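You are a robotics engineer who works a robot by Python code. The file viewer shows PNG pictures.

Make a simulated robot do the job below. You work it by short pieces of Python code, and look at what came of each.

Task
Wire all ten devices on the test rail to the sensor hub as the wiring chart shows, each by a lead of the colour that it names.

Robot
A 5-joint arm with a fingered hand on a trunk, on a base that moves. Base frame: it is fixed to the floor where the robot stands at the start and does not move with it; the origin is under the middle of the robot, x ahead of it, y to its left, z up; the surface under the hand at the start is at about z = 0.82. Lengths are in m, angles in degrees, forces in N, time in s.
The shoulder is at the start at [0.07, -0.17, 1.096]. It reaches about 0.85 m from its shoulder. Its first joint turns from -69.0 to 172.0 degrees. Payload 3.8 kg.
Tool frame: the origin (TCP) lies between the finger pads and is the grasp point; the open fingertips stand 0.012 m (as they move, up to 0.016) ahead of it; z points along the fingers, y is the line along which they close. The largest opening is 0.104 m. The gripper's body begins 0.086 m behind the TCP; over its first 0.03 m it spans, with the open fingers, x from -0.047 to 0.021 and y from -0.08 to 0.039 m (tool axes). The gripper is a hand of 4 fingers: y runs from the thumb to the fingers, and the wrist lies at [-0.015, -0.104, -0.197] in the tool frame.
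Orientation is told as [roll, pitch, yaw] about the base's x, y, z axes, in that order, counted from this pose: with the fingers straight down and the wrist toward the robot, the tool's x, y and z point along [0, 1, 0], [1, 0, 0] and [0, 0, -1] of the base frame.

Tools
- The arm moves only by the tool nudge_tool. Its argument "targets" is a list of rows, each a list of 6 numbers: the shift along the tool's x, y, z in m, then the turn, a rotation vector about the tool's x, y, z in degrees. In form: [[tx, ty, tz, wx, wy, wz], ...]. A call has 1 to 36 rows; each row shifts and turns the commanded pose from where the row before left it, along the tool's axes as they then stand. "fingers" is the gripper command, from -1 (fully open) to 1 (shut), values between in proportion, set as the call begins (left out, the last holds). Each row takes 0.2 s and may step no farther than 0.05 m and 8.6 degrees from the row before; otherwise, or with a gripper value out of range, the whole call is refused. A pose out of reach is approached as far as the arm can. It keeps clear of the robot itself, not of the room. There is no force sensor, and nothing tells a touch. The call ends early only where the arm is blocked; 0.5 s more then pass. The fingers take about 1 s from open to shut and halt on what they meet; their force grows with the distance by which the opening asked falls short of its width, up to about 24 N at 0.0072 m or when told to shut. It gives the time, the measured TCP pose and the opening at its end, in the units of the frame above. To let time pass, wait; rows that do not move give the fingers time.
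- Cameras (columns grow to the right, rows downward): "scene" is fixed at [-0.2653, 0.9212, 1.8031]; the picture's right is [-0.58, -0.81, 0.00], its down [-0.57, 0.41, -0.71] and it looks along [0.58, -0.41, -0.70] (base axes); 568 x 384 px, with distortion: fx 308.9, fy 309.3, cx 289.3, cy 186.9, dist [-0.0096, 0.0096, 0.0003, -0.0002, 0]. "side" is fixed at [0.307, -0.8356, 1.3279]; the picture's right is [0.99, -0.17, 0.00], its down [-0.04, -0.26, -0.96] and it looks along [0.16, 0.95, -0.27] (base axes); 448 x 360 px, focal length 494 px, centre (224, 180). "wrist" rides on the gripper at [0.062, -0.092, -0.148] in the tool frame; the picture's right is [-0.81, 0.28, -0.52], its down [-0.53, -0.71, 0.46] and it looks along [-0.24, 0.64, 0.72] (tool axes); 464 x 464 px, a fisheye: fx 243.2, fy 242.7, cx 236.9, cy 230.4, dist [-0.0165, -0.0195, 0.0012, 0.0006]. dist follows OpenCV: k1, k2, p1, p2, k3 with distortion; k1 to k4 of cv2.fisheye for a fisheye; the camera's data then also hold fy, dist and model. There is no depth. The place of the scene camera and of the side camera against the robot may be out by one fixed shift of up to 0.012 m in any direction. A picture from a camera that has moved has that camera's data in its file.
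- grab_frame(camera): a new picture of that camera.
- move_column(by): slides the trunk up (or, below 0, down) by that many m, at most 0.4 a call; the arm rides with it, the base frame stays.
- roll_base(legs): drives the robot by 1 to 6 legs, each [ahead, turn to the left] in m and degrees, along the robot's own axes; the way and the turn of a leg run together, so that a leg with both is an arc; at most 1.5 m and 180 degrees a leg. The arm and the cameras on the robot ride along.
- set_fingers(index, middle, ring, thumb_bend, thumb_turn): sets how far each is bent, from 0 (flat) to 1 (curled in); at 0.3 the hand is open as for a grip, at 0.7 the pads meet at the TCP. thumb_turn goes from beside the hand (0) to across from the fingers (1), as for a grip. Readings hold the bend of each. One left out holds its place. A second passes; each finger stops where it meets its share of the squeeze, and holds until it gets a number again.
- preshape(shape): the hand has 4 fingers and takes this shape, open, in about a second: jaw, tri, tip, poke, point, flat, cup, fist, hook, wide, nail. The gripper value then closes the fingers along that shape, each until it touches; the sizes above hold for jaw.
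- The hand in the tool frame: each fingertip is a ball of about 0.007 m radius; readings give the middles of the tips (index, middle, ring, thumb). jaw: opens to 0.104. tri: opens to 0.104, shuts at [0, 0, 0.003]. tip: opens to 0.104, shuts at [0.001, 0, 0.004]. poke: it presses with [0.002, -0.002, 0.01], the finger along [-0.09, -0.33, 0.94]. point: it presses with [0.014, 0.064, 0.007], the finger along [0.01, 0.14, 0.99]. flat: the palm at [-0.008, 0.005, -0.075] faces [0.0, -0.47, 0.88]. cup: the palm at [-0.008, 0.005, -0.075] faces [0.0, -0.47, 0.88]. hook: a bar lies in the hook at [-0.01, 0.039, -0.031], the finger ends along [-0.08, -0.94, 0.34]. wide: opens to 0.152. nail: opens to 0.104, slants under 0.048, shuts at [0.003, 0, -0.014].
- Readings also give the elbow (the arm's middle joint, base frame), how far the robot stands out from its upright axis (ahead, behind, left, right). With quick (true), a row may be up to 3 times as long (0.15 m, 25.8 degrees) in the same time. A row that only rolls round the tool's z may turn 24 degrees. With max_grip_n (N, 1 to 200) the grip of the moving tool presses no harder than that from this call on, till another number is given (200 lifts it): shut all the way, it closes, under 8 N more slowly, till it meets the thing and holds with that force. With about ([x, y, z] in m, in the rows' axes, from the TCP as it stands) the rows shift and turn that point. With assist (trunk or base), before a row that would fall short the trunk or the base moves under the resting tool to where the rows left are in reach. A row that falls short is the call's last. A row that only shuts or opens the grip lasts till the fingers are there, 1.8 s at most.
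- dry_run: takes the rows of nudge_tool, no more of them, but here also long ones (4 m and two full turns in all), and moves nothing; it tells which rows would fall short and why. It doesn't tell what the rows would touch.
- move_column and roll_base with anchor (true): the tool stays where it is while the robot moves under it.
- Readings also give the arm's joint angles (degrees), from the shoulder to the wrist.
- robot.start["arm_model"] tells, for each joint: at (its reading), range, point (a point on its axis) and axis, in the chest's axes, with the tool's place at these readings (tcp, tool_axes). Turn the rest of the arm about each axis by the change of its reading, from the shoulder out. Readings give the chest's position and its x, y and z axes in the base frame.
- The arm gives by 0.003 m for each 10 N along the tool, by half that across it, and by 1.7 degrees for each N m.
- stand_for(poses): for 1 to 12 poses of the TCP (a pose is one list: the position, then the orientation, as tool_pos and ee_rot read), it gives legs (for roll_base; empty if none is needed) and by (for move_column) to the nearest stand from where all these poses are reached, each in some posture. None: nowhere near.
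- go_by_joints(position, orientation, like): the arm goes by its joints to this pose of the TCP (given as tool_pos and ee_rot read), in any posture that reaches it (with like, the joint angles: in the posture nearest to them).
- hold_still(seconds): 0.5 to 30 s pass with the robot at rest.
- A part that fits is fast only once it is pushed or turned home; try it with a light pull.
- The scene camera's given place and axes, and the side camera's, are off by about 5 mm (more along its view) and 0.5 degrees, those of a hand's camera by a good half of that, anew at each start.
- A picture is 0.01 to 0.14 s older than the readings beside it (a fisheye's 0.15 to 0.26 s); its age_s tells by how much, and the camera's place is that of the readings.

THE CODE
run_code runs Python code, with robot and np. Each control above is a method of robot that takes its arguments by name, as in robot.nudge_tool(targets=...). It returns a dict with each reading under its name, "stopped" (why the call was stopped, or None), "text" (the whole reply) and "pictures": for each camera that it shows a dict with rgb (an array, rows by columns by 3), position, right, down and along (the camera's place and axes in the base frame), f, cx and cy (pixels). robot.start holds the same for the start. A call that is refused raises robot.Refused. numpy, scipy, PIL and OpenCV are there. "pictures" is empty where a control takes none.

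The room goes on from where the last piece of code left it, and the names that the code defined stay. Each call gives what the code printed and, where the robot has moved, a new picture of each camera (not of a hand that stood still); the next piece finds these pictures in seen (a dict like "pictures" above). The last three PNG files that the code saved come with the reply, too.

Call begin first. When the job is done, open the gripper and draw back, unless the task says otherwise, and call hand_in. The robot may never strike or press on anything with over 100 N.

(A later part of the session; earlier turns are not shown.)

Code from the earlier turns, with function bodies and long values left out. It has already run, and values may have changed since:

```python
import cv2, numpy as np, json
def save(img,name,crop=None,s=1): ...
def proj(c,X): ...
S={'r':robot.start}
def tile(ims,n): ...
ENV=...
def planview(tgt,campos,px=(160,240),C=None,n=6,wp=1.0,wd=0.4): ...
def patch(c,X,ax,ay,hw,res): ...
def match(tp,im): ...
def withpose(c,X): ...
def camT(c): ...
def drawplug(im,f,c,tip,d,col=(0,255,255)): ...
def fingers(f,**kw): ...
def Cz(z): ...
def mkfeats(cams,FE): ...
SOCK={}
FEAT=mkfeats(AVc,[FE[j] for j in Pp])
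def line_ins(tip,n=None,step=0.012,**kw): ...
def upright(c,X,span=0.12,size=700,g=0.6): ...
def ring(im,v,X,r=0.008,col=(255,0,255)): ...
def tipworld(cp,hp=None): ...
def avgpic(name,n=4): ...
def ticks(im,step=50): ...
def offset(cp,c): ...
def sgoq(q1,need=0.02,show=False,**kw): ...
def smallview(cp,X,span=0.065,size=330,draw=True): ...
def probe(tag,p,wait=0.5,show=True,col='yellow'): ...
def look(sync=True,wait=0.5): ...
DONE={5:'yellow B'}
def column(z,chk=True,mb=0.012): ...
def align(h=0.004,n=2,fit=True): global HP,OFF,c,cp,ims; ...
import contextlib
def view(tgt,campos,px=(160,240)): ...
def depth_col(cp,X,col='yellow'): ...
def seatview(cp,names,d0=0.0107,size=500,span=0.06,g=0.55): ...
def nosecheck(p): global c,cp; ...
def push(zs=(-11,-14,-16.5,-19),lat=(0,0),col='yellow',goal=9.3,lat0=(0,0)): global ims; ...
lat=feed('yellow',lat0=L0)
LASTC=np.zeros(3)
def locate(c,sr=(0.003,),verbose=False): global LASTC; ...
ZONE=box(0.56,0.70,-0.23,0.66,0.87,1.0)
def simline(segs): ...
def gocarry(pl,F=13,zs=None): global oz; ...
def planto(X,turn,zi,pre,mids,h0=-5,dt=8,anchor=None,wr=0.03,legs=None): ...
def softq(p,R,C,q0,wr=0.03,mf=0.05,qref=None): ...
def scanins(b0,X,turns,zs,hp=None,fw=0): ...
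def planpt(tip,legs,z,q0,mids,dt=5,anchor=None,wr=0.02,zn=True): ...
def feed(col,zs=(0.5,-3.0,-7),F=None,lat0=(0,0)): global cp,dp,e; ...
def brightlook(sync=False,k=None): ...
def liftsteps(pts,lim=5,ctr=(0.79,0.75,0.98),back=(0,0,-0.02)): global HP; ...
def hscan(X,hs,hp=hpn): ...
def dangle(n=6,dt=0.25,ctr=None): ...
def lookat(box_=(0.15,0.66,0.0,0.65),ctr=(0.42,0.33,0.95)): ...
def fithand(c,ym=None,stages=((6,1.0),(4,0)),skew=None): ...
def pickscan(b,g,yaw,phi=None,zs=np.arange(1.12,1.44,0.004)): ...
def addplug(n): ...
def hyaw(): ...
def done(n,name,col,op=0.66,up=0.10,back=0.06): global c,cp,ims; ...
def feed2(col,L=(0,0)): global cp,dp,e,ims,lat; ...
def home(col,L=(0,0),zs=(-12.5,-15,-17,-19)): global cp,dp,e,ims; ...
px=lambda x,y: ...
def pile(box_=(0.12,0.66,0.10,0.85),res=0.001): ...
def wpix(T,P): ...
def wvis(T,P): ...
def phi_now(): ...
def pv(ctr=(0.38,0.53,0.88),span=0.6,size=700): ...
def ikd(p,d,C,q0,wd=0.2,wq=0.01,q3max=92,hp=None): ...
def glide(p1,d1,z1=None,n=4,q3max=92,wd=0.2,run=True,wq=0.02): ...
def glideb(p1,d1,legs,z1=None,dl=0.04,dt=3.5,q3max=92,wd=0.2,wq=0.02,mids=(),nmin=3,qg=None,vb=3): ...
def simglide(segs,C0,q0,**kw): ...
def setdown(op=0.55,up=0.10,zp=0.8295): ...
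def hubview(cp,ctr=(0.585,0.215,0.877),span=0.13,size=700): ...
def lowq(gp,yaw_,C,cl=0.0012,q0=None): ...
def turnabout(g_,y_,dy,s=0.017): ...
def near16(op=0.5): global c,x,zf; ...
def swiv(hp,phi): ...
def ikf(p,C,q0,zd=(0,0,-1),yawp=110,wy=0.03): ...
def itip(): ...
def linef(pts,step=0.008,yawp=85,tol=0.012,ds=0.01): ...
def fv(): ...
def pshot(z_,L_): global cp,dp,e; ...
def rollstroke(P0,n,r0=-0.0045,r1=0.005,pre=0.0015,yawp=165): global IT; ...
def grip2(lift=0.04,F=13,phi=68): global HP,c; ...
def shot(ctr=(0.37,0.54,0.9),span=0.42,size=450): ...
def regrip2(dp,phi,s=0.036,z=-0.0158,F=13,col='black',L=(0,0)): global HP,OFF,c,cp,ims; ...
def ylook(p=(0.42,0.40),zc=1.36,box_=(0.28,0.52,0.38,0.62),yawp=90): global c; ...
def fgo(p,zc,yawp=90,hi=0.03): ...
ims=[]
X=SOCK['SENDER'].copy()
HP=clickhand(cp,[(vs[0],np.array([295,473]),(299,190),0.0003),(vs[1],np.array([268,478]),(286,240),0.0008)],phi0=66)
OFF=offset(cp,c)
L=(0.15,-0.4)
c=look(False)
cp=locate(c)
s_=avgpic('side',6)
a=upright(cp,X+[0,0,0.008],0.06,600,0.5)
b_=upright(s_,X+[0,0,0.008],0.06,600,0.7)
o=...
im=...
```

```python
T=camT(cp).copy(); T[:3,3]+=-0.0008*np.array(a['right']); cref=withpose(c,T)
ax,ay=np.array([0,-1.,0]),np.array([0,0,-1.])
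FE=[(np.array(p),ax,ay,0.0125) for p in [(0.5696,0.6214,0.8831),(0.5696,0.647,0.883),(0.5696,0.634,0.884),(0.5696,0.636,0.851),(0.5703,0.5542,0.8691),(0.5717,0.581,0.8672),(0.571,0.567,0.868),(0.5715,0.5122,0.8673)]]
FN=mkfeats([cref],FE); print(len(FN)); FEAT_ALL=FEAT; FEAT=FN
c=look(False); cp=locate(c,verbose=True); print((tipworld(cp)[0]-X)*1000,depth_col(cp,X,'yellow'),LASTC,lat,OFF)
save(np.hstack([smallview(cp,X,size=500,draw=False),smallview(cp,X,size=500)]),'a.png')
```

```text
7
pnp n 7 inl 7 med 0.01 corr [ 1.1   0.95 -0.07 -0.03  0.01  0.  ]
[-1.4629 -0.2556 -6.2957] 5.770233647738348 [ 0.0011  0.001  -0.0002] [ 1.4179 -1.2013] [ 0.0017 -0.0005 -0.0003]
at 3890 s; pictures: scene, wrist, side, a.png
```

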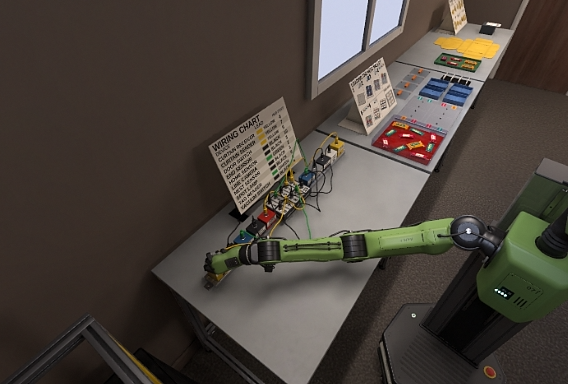

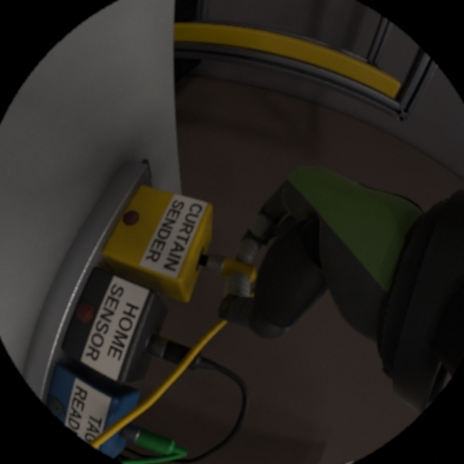

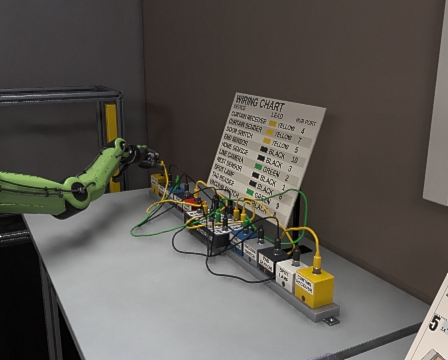

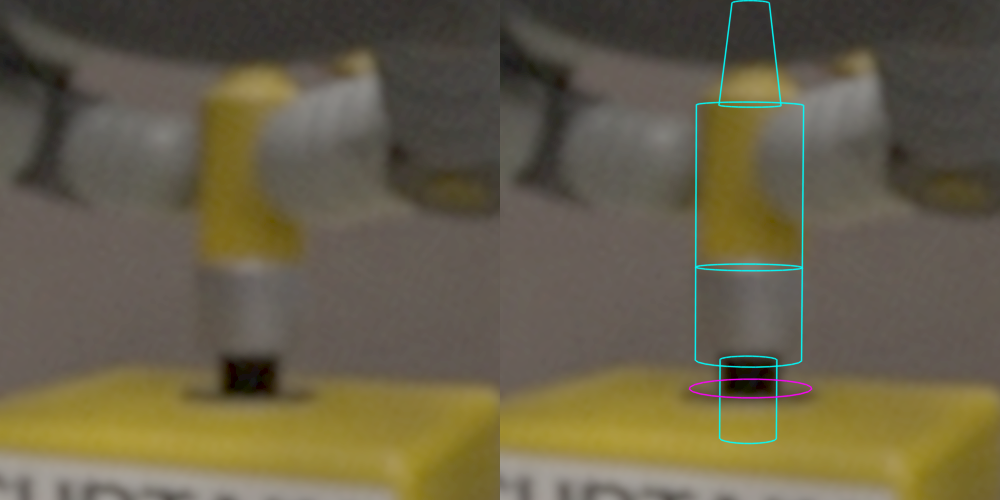

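```python
OFF=offset(cp,c); ims=[]
line_ins(X+np.array([0,0,2.0])/1000+(S['Tc']@np.r_[HP['tip'],1])[:3]-X,tol=0.02)
fingers(0.62); c=look(); cp=locate(c,verbose=True); dp=depth_col(cp,X,'yellow'); print('depth open',dp); ims.append(smallview(cp,X,size=384,draw=False))
assert dp>4
regrip2(dp,70,s=0.037,F=14,col='yellow'); save(np.hstack(ims),'a.png')
```

```text
open 0.0212 tips [[0.0027, 0.0182, -0.0142], [-0.0088, -0.004, -0.0468]] [0.0012, -0.0178, -0.0149]
pnp n 7 inl 7 med 0.02 corr [ 0.7   0.37 -0.03  0.07  0.03 -0.06]
depth open 5.754396844186168
err [-0.8  0.2  0.4]
open 0.0112 tips [[0.0031, 0.0119, -0.0138], [-0.0088, -0.0043, -0.0497]] [0.0025, -0.0143, -0.0164]
open 0.0088 depth 5.1 [[0.0034, 0.0115, -0.0139], [-0.0076, -0.0018, -0.0588], [-0.0247, -0.0037, -0.0652], [0.0032, -0.0131, -0.0152]]
at 3896 s; pictures: scene, wrist, side, a.png
```

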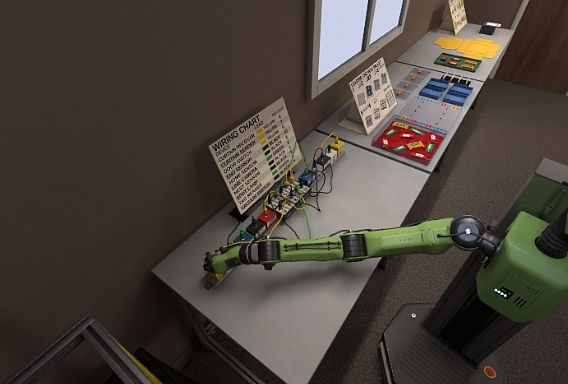

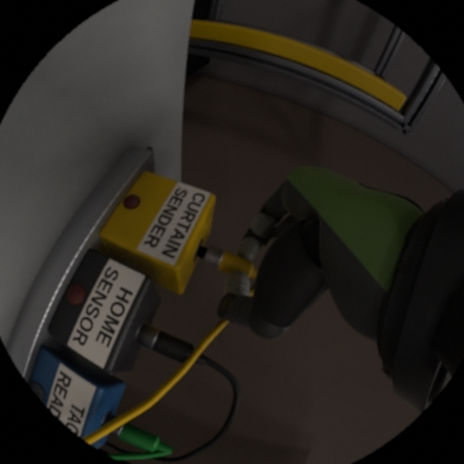

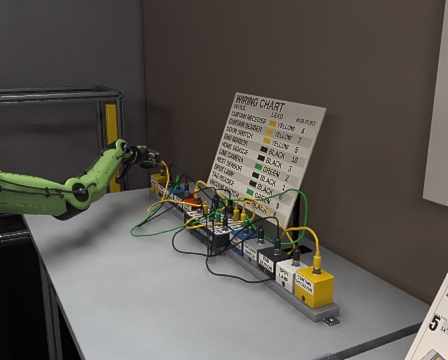

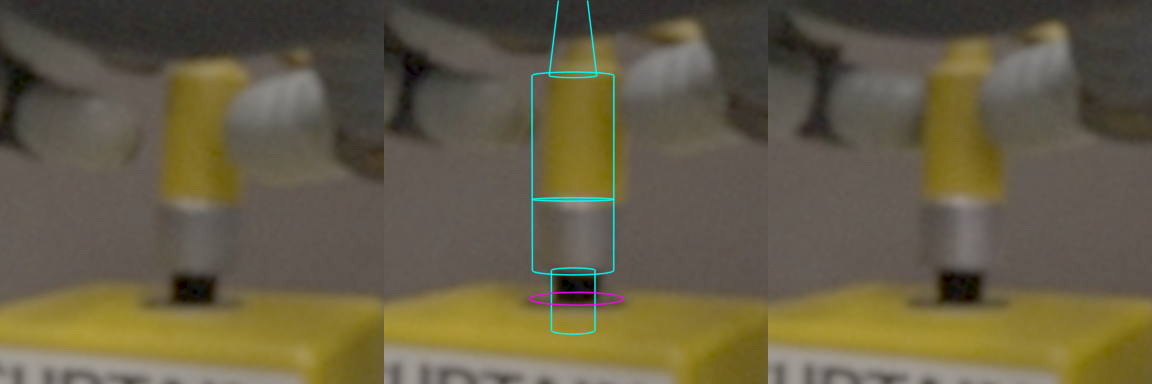

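```python
ims=[]; e,dp,cp=push((-9,-12,-14.5,-17,-19),(0.3,0),'yellow'); save(tile(ims,3),'a.png')
```

```text
push (0.3, 0.0, -9) hand [-0.5  0.9 -6.4] depth 5.0 open 0.0088 [0.0034, 0.0115, -0.0139] [0.0017, -0.0128, -0.0151]
push (0.6, -0.6, -12) hand [ 0.   0.8 -7.3] depth 5.5 open 0.0088 [0.0034, 0.0115, -0.0139] [0.0017, -0.0128, -0.0151]
push (0.6, -1.0, -14.5) hand [-0.8  0.8 -7.9] depth 6.2 open 0.0088 [0.0034, 0.0115, -0.0139] [0.0013, -0.0136, -0.0158]
push (1.1, -1.5, -17) hand [-0.3  0.3 -9.2] depth 6.8 open 0.0089 [0.0034, 0.0115, -0.0139] [0.0009, -0.013, -0.015]
push (1.3, -1.7, -19) hand [-0.1  0.4 -9.7] depth 6.8 open 0.0089 [0.0034, 0.0115, -0.0139] [0.0009, -0.013, -0.015]
at 3901 s; pictures: scene, wrist, side, a.png
```

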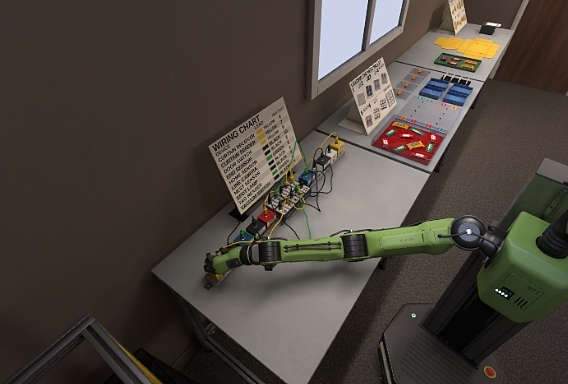

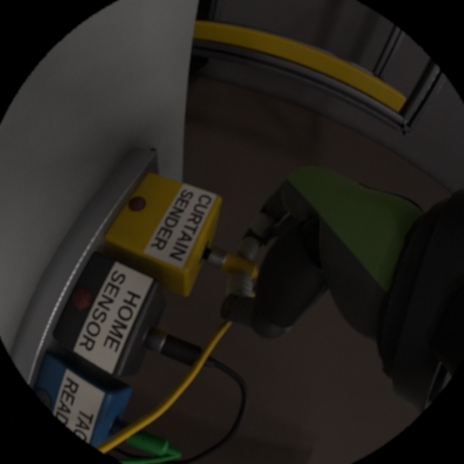

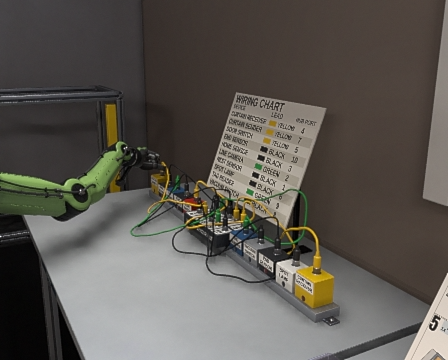

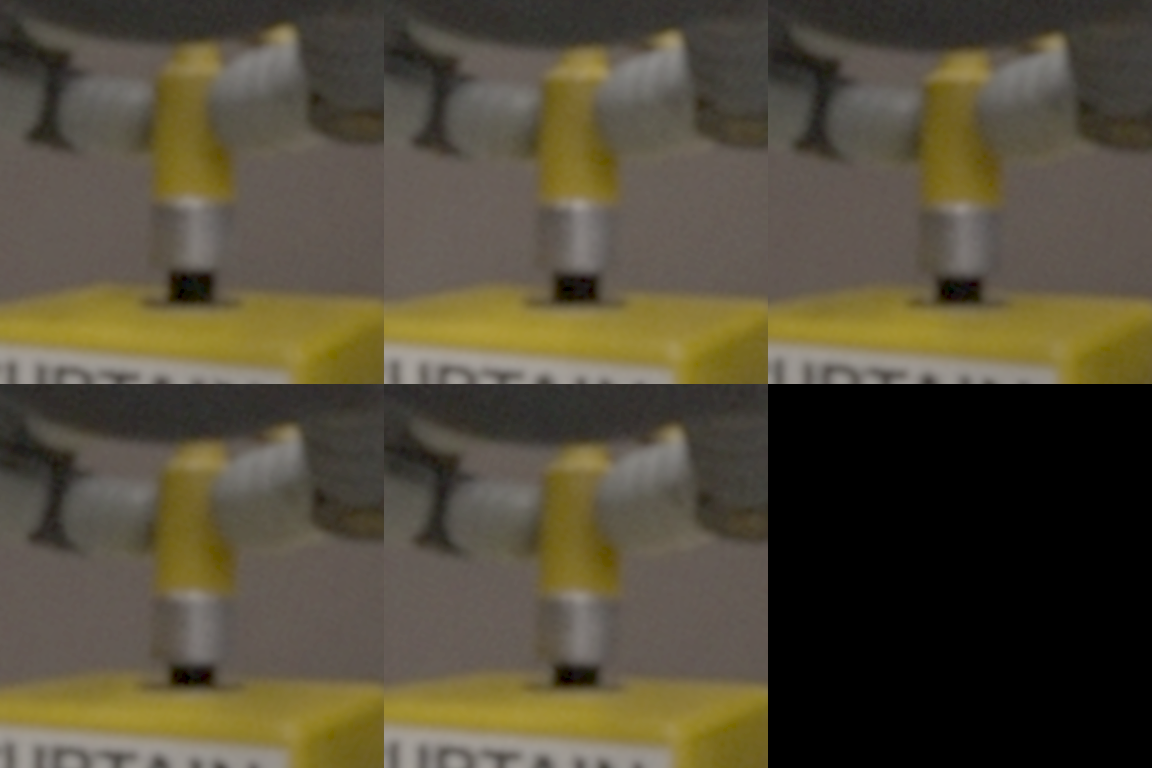

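```python
ims=[]
for z_ in (-21,-23,-25):
    e,dp,cp=probe('push',(1.4,-1.9,z_),col='yellow')
    if dp>9.5 or S['r']['opening']<0.006: break
save(tile(ims,3),'a.png')
```

```text
push (1.4, -1.9, -21) hand [ -0.5   0.3 -13.3] depth 10.2 open 0.0089 [0.0034, 0.0115, -0.0139] [0.0009, -0.013, -0.015]
at 3902 s; pictures: scene, wrist, side, a.png
```

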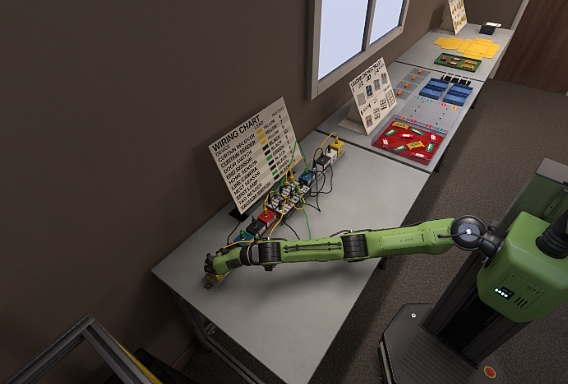

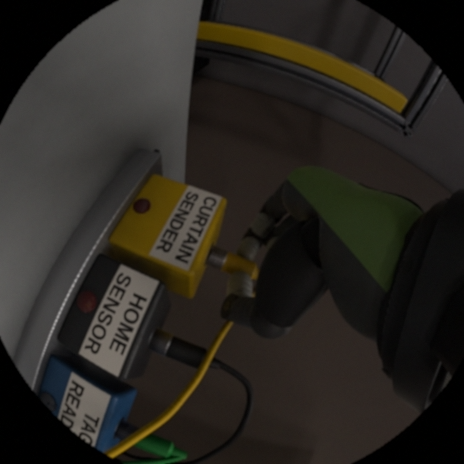

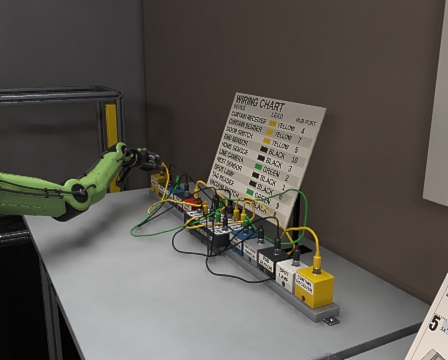

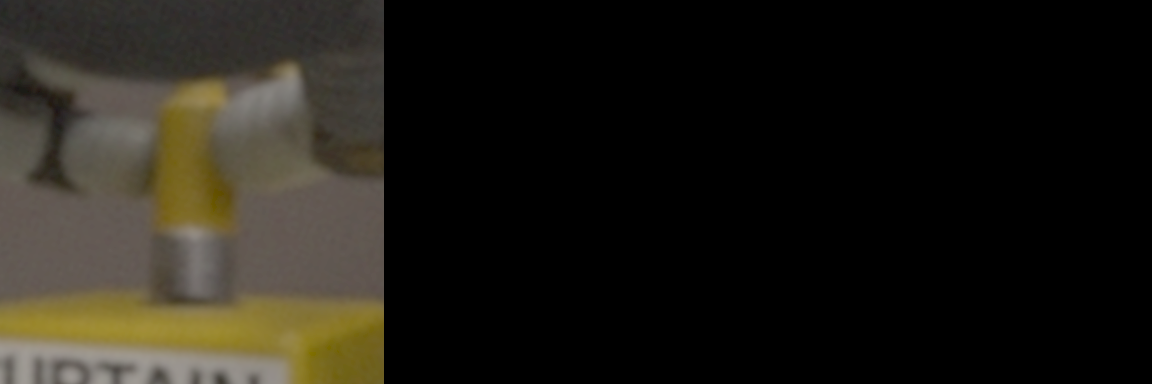

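```python
ims=[]
for z_ in (-23,-25):
    e,dp,cp=probe('push',(1.6,-2.0,z_),col='yellow')
save(tile(ims,2),'a.png')
```

```text
push (1.6, -2.0, -23) hand [ -0.6   0.4 -13.8] depth 10.5 open 0.0091 [0.0034, 0.0115, -0.0139] [0.0009, -0.013, -0.015]
push (1.6, -2.0, -25) hand [ -1.    0.6 -14.5] depth 10.6 open 0.0091 [0.0034, 0.0115, -0.0139] [0.0003, -0.0127, -0.0164]
at 3904 s; pictures: scene, wrist, side, a.png
```

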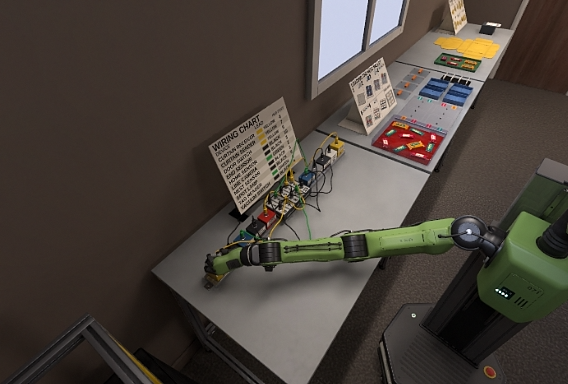

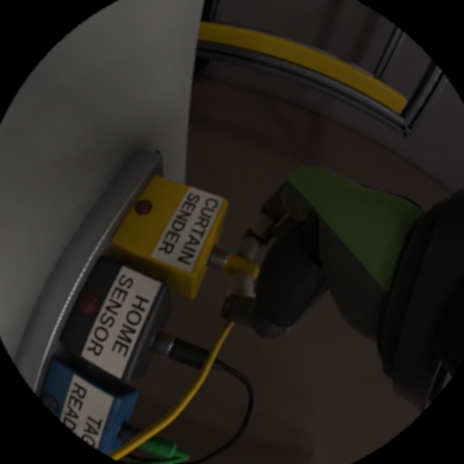

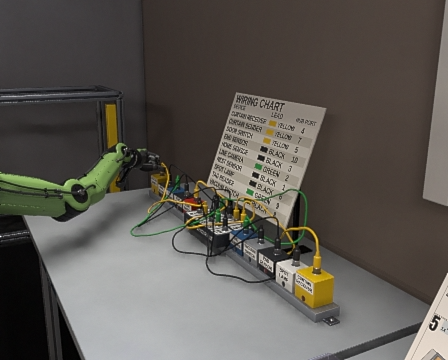

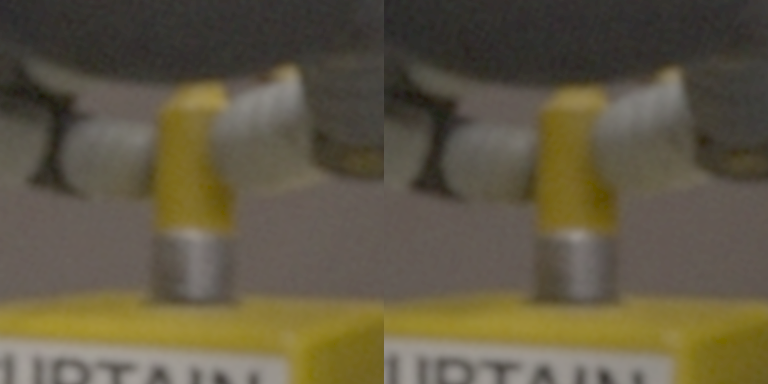

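```python
e=np.array([0,0,e[2]+0.8]); done('SENDER','yellow Y','yellow',op=0.62,up=0.16,back=0.06); FEAT=FEAT_ALL+FN; print(DONE)
```

```text
pull (0, 0, np.float64(-10.3)) hand [ -0.5   0.4 -12.1] depth 10.9 open 0.0089 [0.0034, 0.0115, -0.0139] [0.0026, -0.0126, -0.016]
open 0.0222 tips [[0.0039, 0.0178, -0.0139], [-0.0082, -0.0036, -0.0485]] [0.0021, -0.0182, -0.0153]
depth open 10.8
softline end [ 47.  47.  64. -58. -45.] [0.543 0.642 0.943] x [-0.42  0.   -0.91] z [ 0.89 -0.16 -0.42] clear 0.049 self 0.233 f 0.043
final depth 12.5
{5: 'yellow B', 'DOOR': 'yellow B', 'HOME': 'black mid', 4: 'yellow A', 'RECV': 'yellow A', 'CAM': 'green R', 3: 'black', 2: 'green', 1: 'black Bk', 'NEST': 'black Bk', 'END': 'black R', 10: 'black R', 9: 'green G', 'TAG': 'green G', 'VAC': 'black P', 8: 'black P', 'SPOT': 'black L', 7: 'yellow Y', 6: 'black L', 'SENDER': 'yellow Y'}
at 3914 s; pictures: scene, wrist, side, a.png
```

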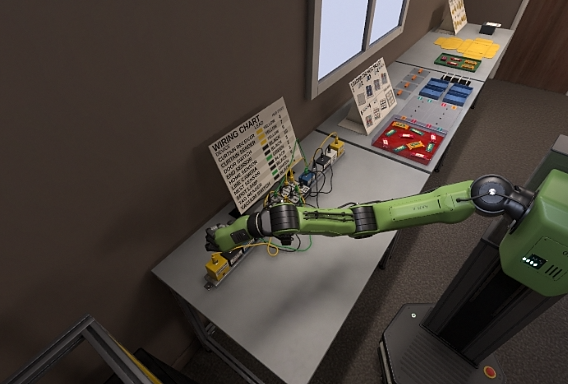

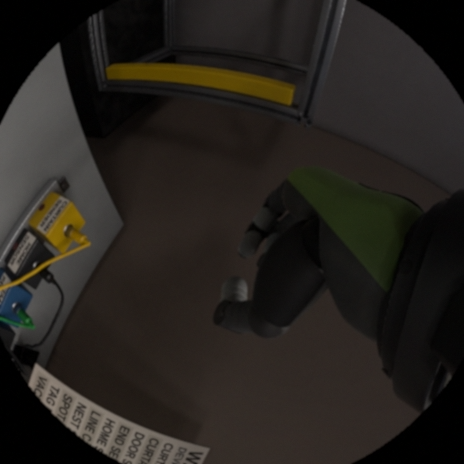

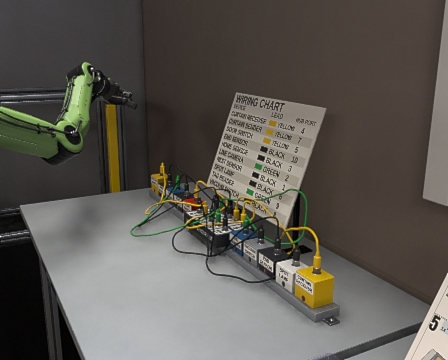

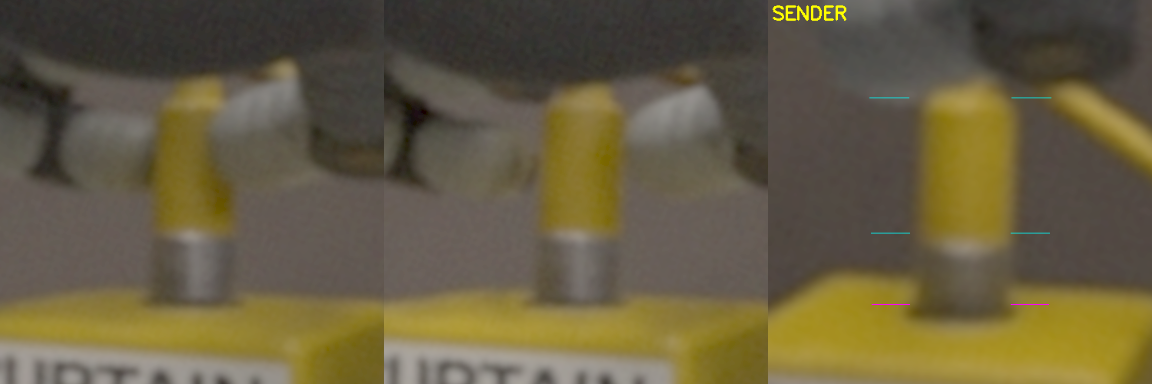

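```python
print({k:np.round(v,3).tolist() for k,v in SOCK.items()})
s_=avgpic('side',8); sc=avgpic('scene',8)
save(upright(s_,np.array([0.58,0.2,0.9]),0.62,1400,0.7)['rgb'][250:1150],'a.png')
save(upright(sc,np.array([0.56,0.25,0.88]),0.8,1300,0.75)['rgb'],'b.png')
```

```text
{1: [0.633, 0.295, 0.873], 6: [0.579, 0.295, 0.873], 2: [0.633, 0.256, 0.873], 7: [0.579, 0.256, 0.873], 3: [0.633, 0.218, 0.873], 8: [0.579, 0.218, 0.873], 4: [0.633, 0.18, 0.873], 9: [0.579, 0.18, 0.873], 5: [0.633, 0.142, 0.873], 10: [0.579, 0.142, 0.873], 'SENDER': [0.6, 0.634, 0.899], 'HOME': [0.6, 0.566, 0.886], 'TAG': [0.6, 0.498, 0.886], 'NEST': [0.6, 0.43, 0.886], 'DOOR': [0.6, 0.362, 0.886], 'CAM': [0.6, 0.075, 0.885], 'VAC': [0.6, 0.007, 0.885], 'END': [0.6, -0.061, 0.884], 'SPOT': [0.6, -0.129, 0.884], 'RECV': [0.6, -0.197, 0.896]}
at 3914 s; pictures: a.png, b.png
```

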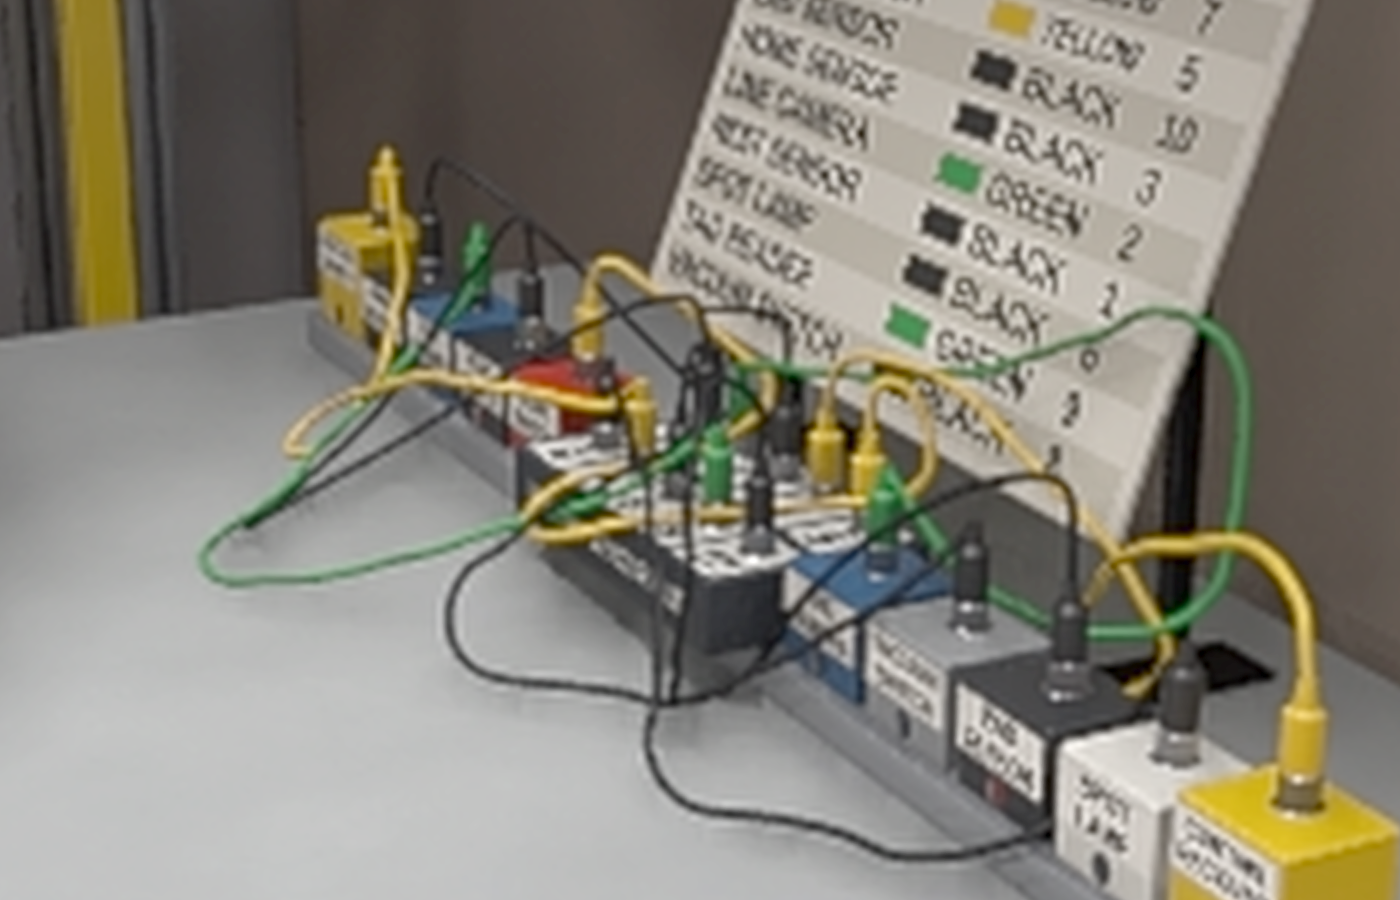

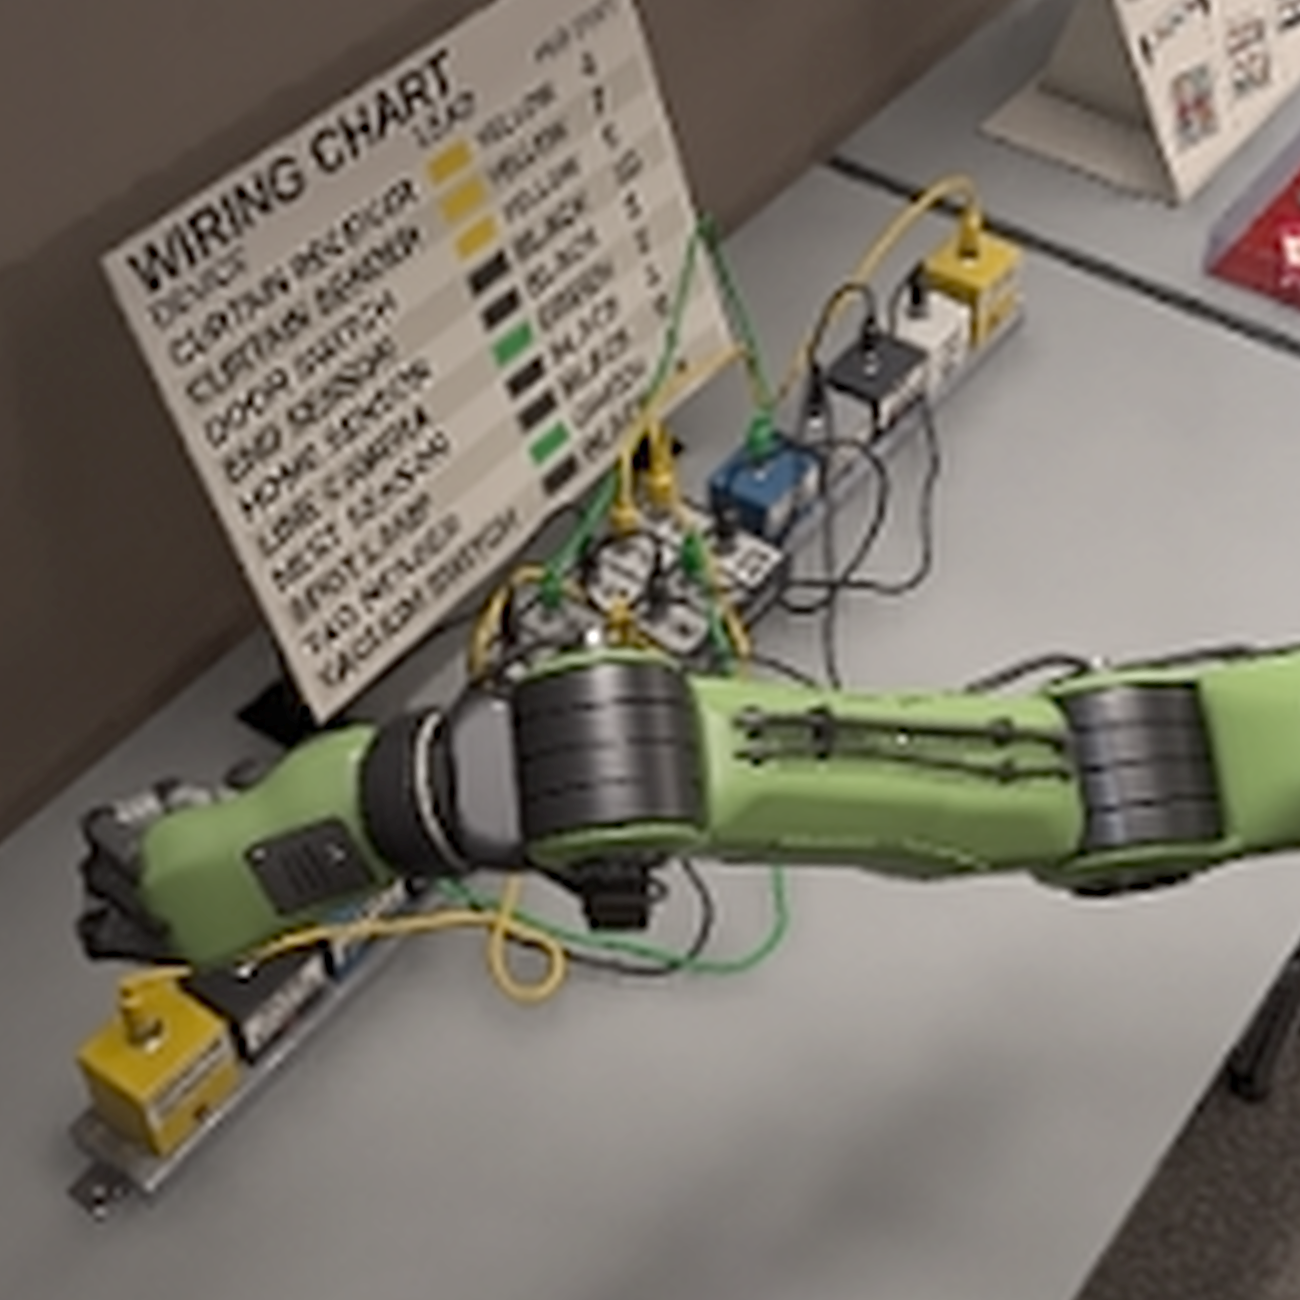

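```python
print(ZONE)
cp=view((0.6,0.48,0.9),(0.40,0.48,1.0)); print(cp['position'],S['q'].round(0))
save(tile(seatview(cp,['SENDER','HOME','TAG','NEST','DOOR']),3),'a.png')
```

```text
(array([0.63 , 0.215, 0.935]), array([0.07 , 0.445, 0.065]), array([[1., 0., 0.],
       [0., 1., 0.],
       [0., 0., 1.]]))
view q [  22.   47.   71.  -72. -108.] cost 6.4 cam [0.3984 0.4562 1.0215] px [153. 244.] clr 0.030
pnp n 10 inl 9 med 0.09 corr [ 0.46  0.53  0.97 -0.14  0.36 -0.03]
[0.3989 0.4583 1.0229] [  22.   47.   71.  -72. -107.]
at 3917 s; pictures: scene, wrist, side, a.png
```

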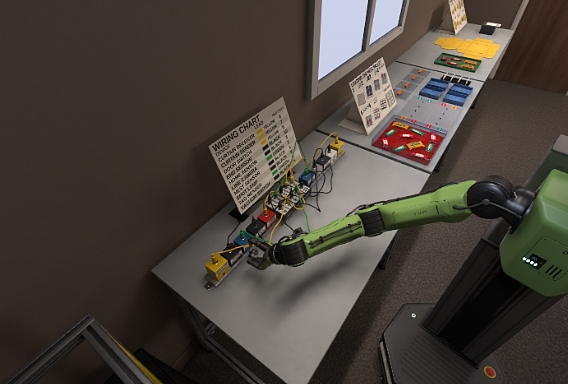

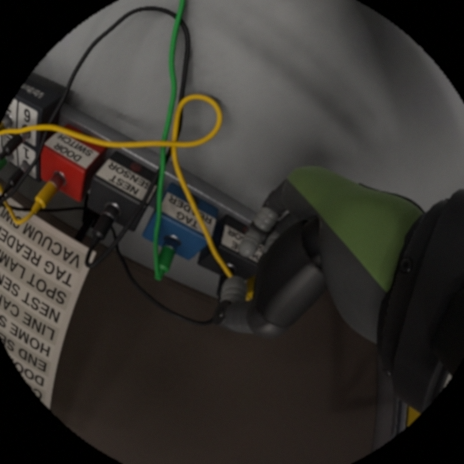

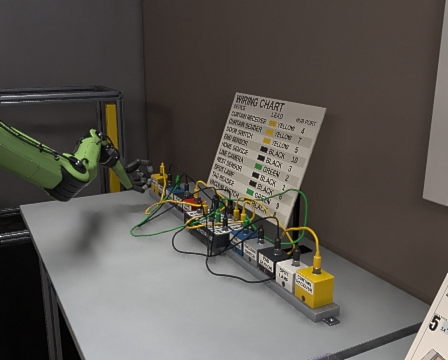

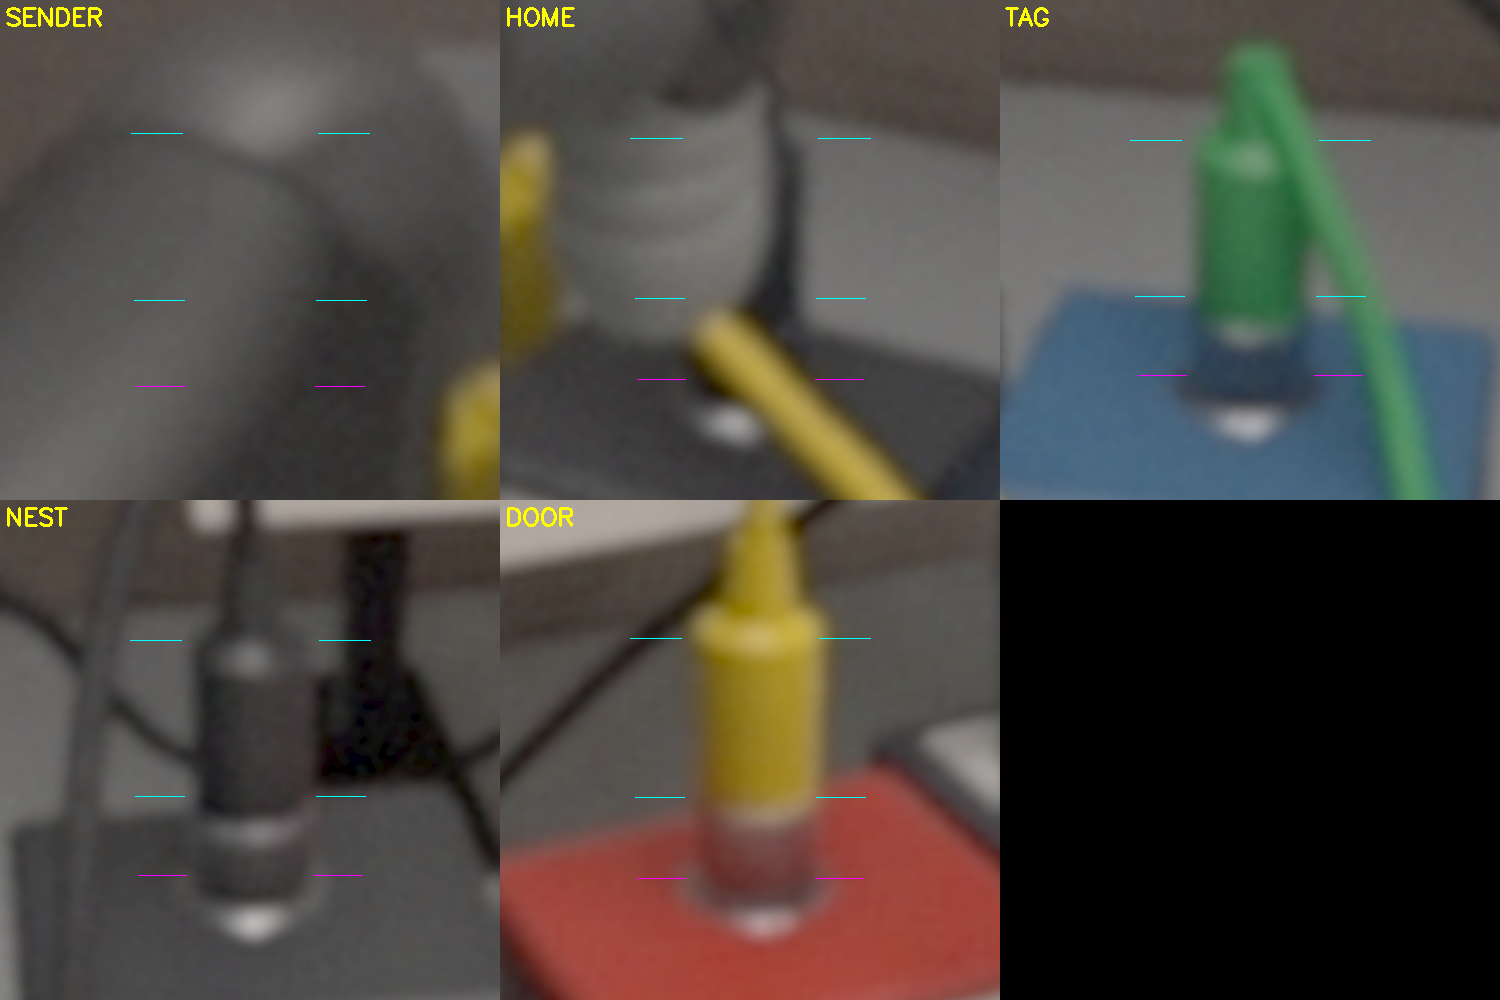

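```python
def avgw(cp,n=8):
    ims=[robot.grab_frame(camera='wrist')['pictures']['wrist']['rgb'].astype(np.float32) for _ in range(n)]
    c2=dict(cp); c2['rgb']=np.clip(np.mean(ims,0),0,255).astype(np.uint8)
    for k in list(c2):
        if k in('gray','g'): c2.pop(k)
    return c2
def seat2(cp,names,size=480,span=0.06,g=0.55,d0=0.0107):
    top=[];bot=[]
    for n in names:
        X_=SOCK[n]; v=upright(cp,X_+[0,0,0.018],span,size,g); im=v['rgb'].copy(); cv2.putText(im,str(n),(5,25),0,0.8,(255,255,0),2); top.append(im)
        im=v['rgb'].copy(); drawplug(im,lambda x:x,v,X_-[0,0,d0],np.array([0,0,-1.])); ring(im,v,X_); bot.append(im)
    return np.vstack([np.hstack(top),np.hstack(bot)])
print(cp.keys())
ca=avgw(cp); save(seat2(ca,['TAG','NEST','DOOR'],600),'a.png')
```

```text
dict_keys(['position', 'right', 'down', 'along', 'f', 'cx', 'cy', 'fy', 'dist', 'model', 'age_s', 'rgb', 'name', 'T', 'r', 'Tc', 'Tf', 'g'])
at 3917 s; pictures: a.png
```

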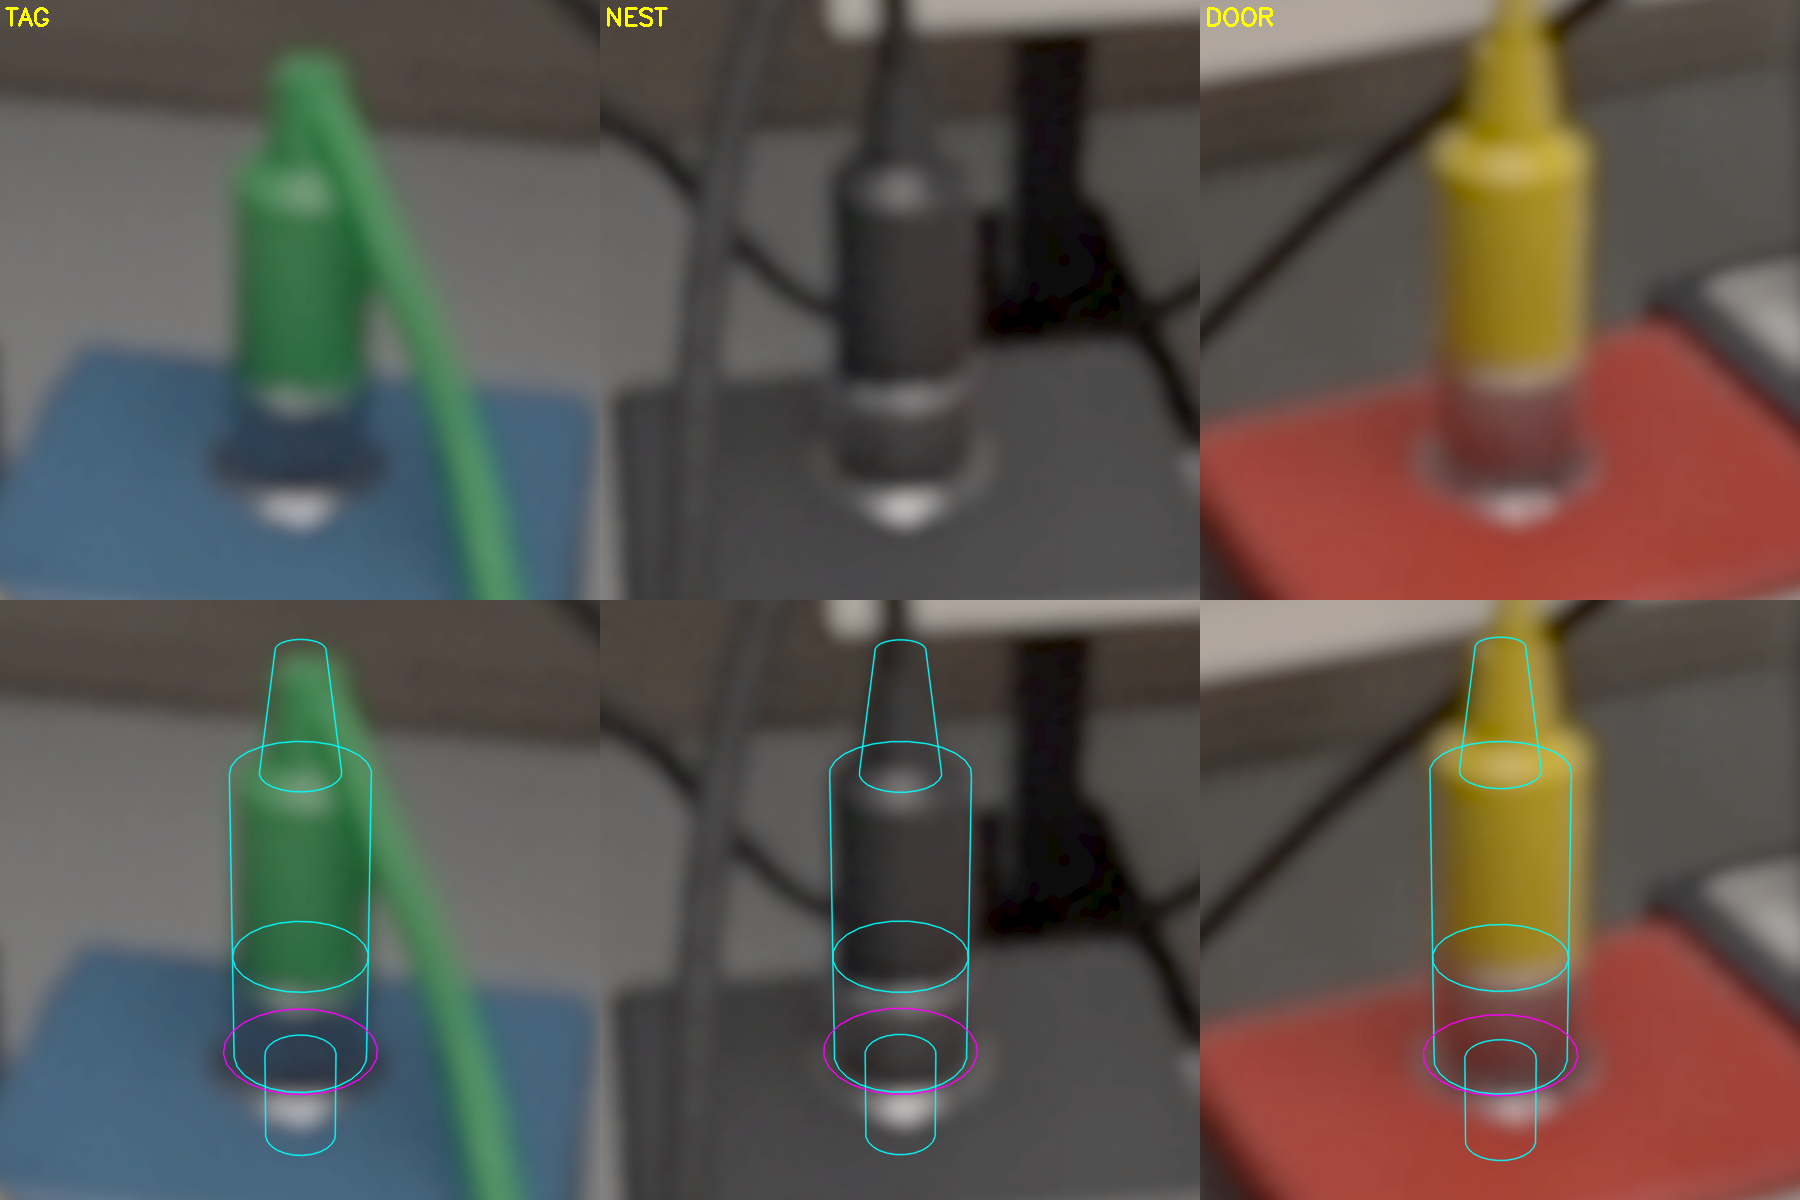

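```python
print({k:(np.round(v[0],3).tolist(),np.round(v[1],3).tolist()) for k,v in ENV.items()})
FRONT=(np.array([0.49,0.42,0.872]),np.array([0.075,0.21,0.052]),np.eye(3))
@contextlib.contextmanager
def zone2():
    ENV['cords']=ZONE; ENV['front']=FRONT
    try: yield
    finally: ENV.pop('cords',None); ENV.pop('front',None)
with zone2():
    for zc in (1.05,1.12,1.2):
        for px in ((160,240),(120,300),(140,360)):
            print(zc,px,end=' '); planview(SOCK['DOOR']+[0,0,0.01],(0.37,0.36,0.92),px,C=Cz(zc),n=4)
```

```text
{'table': ([0.472, -0.857, 0.79], [0.338, 1.642, 0.03]), 'wall': ([1.162, 0.0, 1.5], [0.338, 3.0, 1.5]), 'win': ([0.875, -0.86, 1.775], [0.125, 0.64, 0.725]), 'rail': ([0.597, -0.062, 0.842], [0.028, 0.168, 0.042]), 'hub': ([0.596, 0.218, 0.836], [0.056, 0.1, 0.036]), 'yL': ([0.597, 0.635, 0.85], [0.028, 0.031, 0.049]), 'yR': ([0.597, -0.198, 0.848], [0.028, 0.03, 0.048]), 'chart': ([0.718, 0.22, 1.037], [0.006, 0.218, 0.153]), 'posts': ([0.712, 0.23, 0.85], [0.047, 0.2, 0.05]), 'board': ([0.615, -0.625, 0.965], [0.135, 0.225, 0.165]), 'tray': ([0.325, -0.67, 0.84], [0.175, 0.33, 0.04]), 'guard': ([0.2, 1.48, 0.585], [0.4, 0.52, 0.585]), 'railL': ([0.597, 0.499, 0.843], [0.028, 0.166, 0.043]), 'railB': ([0.598, 0.22, 0.821], [0.037, 0.47, 0.021]), 'plugDOOR': ([0.6, 0.362, 0.902], [0.006, 0.006, 0.017]), 'plugHOME': ([0.6, 0.566, 0.903], [0.006, 0.006, 0.017]), 'plug4': ([0.633, 0.18, 0.889], [0.006, 0.006, 0.017]), 'plug5': ([0.633, 0.142, 0.889], [0.006, 0.006, 0.017]), 'plugRECV': ([0.6, -0.197, 0.913], [0.006, 0.006, 0.017]), 'plugCAM': ([0.6, 0.075, 0.901], [0.006, 0.006, 0.017]), 'plug3': ([0.633, 0.218, 0.889], [0.006, 0.006, 0.017]), 'plug2': ([0.633, 0.256, 0.889], [0.006, 0.006, 0.017]), 'plugb5': ([0.633, 0.142, 0.896], [0.003, 0.003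, 0.024]), 'plugbDOOR': ([0.6, 0.362, 0.909], [0.003, 0.003, 0.024]), 'plugbHOME': ([0.6, 0.566, 0.91], [0.003, 0.003, 0.024]), 'plugb4': ([0.633, 0.18, 0.896], [0.003, 0.003, 0.024]), 'plugbRECV': ([0.6, -0.197, 0.92], [0.003, 0.003, 0.024]), 'plugbCAM': ([0.6, 0.075, 0.908], [0.003, 0.003, 0.024]), 'plugb3': ([0.633, 0.218, 0.896], [0.003, 0.003, 0.024]), 'plugb2': ([0.633, 0.256, 0.896], [0.003, 0.003, 0.024]), 'plug1': ([0.633, 0.295, 0.89], [0.006, 0.006, 0.017]), 'plugb1': ([0.633, 0.295, 0.897], [0.003, 0.003, 0.024]), 'plugNEST': ([0.6, 0.43, 0.902], [0.006, 0.006, 0.017]), 'plugbNEST': ([0.6, 0.43, 0.909], [0.003, 0.003, 0.024]), 'plugEND': ([0.6, -0.061, 0.901], [0.006, 0.006, 0.017]), 'plugbEND': ([0.6, -0.061, 0.908], [0.003, 0.003, 0.024]), 'plug10': ([0.579, 0.142, 0.889], [0.006, 0.006, 0.017]), 'plugb10': ([0.579, 0.142, 0.896], [0.003, 0.003, 0.024]), 'plug9': ([0.579, 0.18, 0.889], [0.006, 0.006, 0.017]), 'plugb9': ([0.579, 0.18, 0.896], [0.003, 0.003, 0.024]), 'plugTAG': ([0.6, 0.498, 0.903], [0.006, 0.006, 0.017]), 'plugbTAG': ([0.6, 0.498, 0.91], [0.003, 0.003, 0.024]), 'plugVAC': ([0.6, 0.007, 0.901], [0.006, 0.006, 0.017]), 'plugbVAC': ([0.6, 0.007, 0.908], [0.003, 0.003, 0.024]), 'plug8': ([0.579, 0.218, 0.889], [0.006, 0.006, 0.017]), 'plugb8': ([0.579, 0.218, 0.896], [0.003, 0.003, 0.024]), 'plugSPOT': ([0.6, -0.129, 0.901], [0.006, 0.006, 0.017]), 'plugbSPOT': ([0.6, -0.129, 0.908], [0.003, 0.003, 0.024]), 'plug7': ([0.579, 0.256, 0.889], [0.006, 0.006, 0.017]), 'plugb7': ([0.579, 0.256, 0.896], [0.003, 0.003, 0.024]), 'plug6': ([0.579, 0.295, 0.89], [0.006, 0.006, 0.017]), 'plugb6': ([0.579, 0.295, 0.897], [0.003, 0.003, 0.024]), 'plugSENDER': ([0.6, 0.634, 0.915], [0.006, 0.006, 0.017]), 'plugbSENDER': ([0.6, 0.634, 0.922], [0.003, 0.003, 0.024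])}
1.05 (160, 240) view q [  1.  84. 103. -96. -13.] cost 49.1 cam [0.339  0.4255 0.9469] px [125. 239.] clr 0.030
1.05 (120, 300) view q [ -7.  89. 104. -89.   7.] cost 40.5 cam [0.3444 0.4421 0.9282] px [111. 290.] clr 0.030
1.05 (140, 360) view q [ -2.  84. 102. -80.  11.] cost 60.6 cam [0.3454 0.4629 0.9261] px [125. 351.] clr 0.030
1.12 (160, 240) view q [ 24.  62.  90. -96. -59.] cost 104.7 cam [0.3473 0.4391 1.0229] px [128. 241.] clr 0.029
1.12 (120, 300) view q [-24.  94. 103. -86.  26.] cost 29.2 cam [0.3457 0.4284 0.9291] px [114. 292.] clr 0.030
1.12 (140, 360) view q [ 27.  58.  86. -80. -33.] cost 158.5 cam [0.3495 0.4977 0.9838] px [109. 365.] clr 0.026
1.2 (160, 240) view q [-42.  94. 102. -91.  48.] cost 9.6 cam [0.3406 0.3841 0.9253] px [155. 236.] clr 0.030
1.2 (120, 300) view q [-31.  74. 120. -77. -40.] cost 85.4 cam [0.2548 0.324  0.9502] px [101. 312.] clr 0.030
1.2 (140, 360) view q [-15.  78.  96. -65.  16.] cost 36.9 cam [0.3497 0.4274 0.9594] px [131. 347.] clr 0.029
at 3917 s; pictures: none, as the robot has not moved
```

```python
def lowview(tgt,campos,zc,px=(160,240),n=8,up=0.17):
    with zone2():
        q=planview(np.array(tgt),np.array(campos),px,C=Cz(zc),n=n)
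        column(min(1.48,max(zc,S['C'][2,3])+up),False); sgoq(q,0.03); column(zc)
    c=look(); cp=locate(c,(0.006,0.003),verbose=True); print('cam',cp['position']); return avgw(cp)
FEAT=FEAT_ALL
ca=lowview(SOCK['DOOR']+[0,0,0.01],(0.37,0.39,0.92),1.21)
save(seat2(ca,['TAG','NEST','DOOR'],600),'a.png'); save(seat2(ca,['SENDER','HOME',6],600),'b.png')
```

```text
view q [-46.  95. 101. -91.  59.] cost 6.3 cam [0.3406 0.3846 0.9224] px [159. 240.] clr 0.030
pnp n 24 inl 17 med 0.15 corr [-0.17  0.06 -0.14 -0.22 -0.1  -0.01]
cam [0.3417 0.3837 0.9227]
at 3927 s; pictures: scene, wrist, side, a.png, b.png
```

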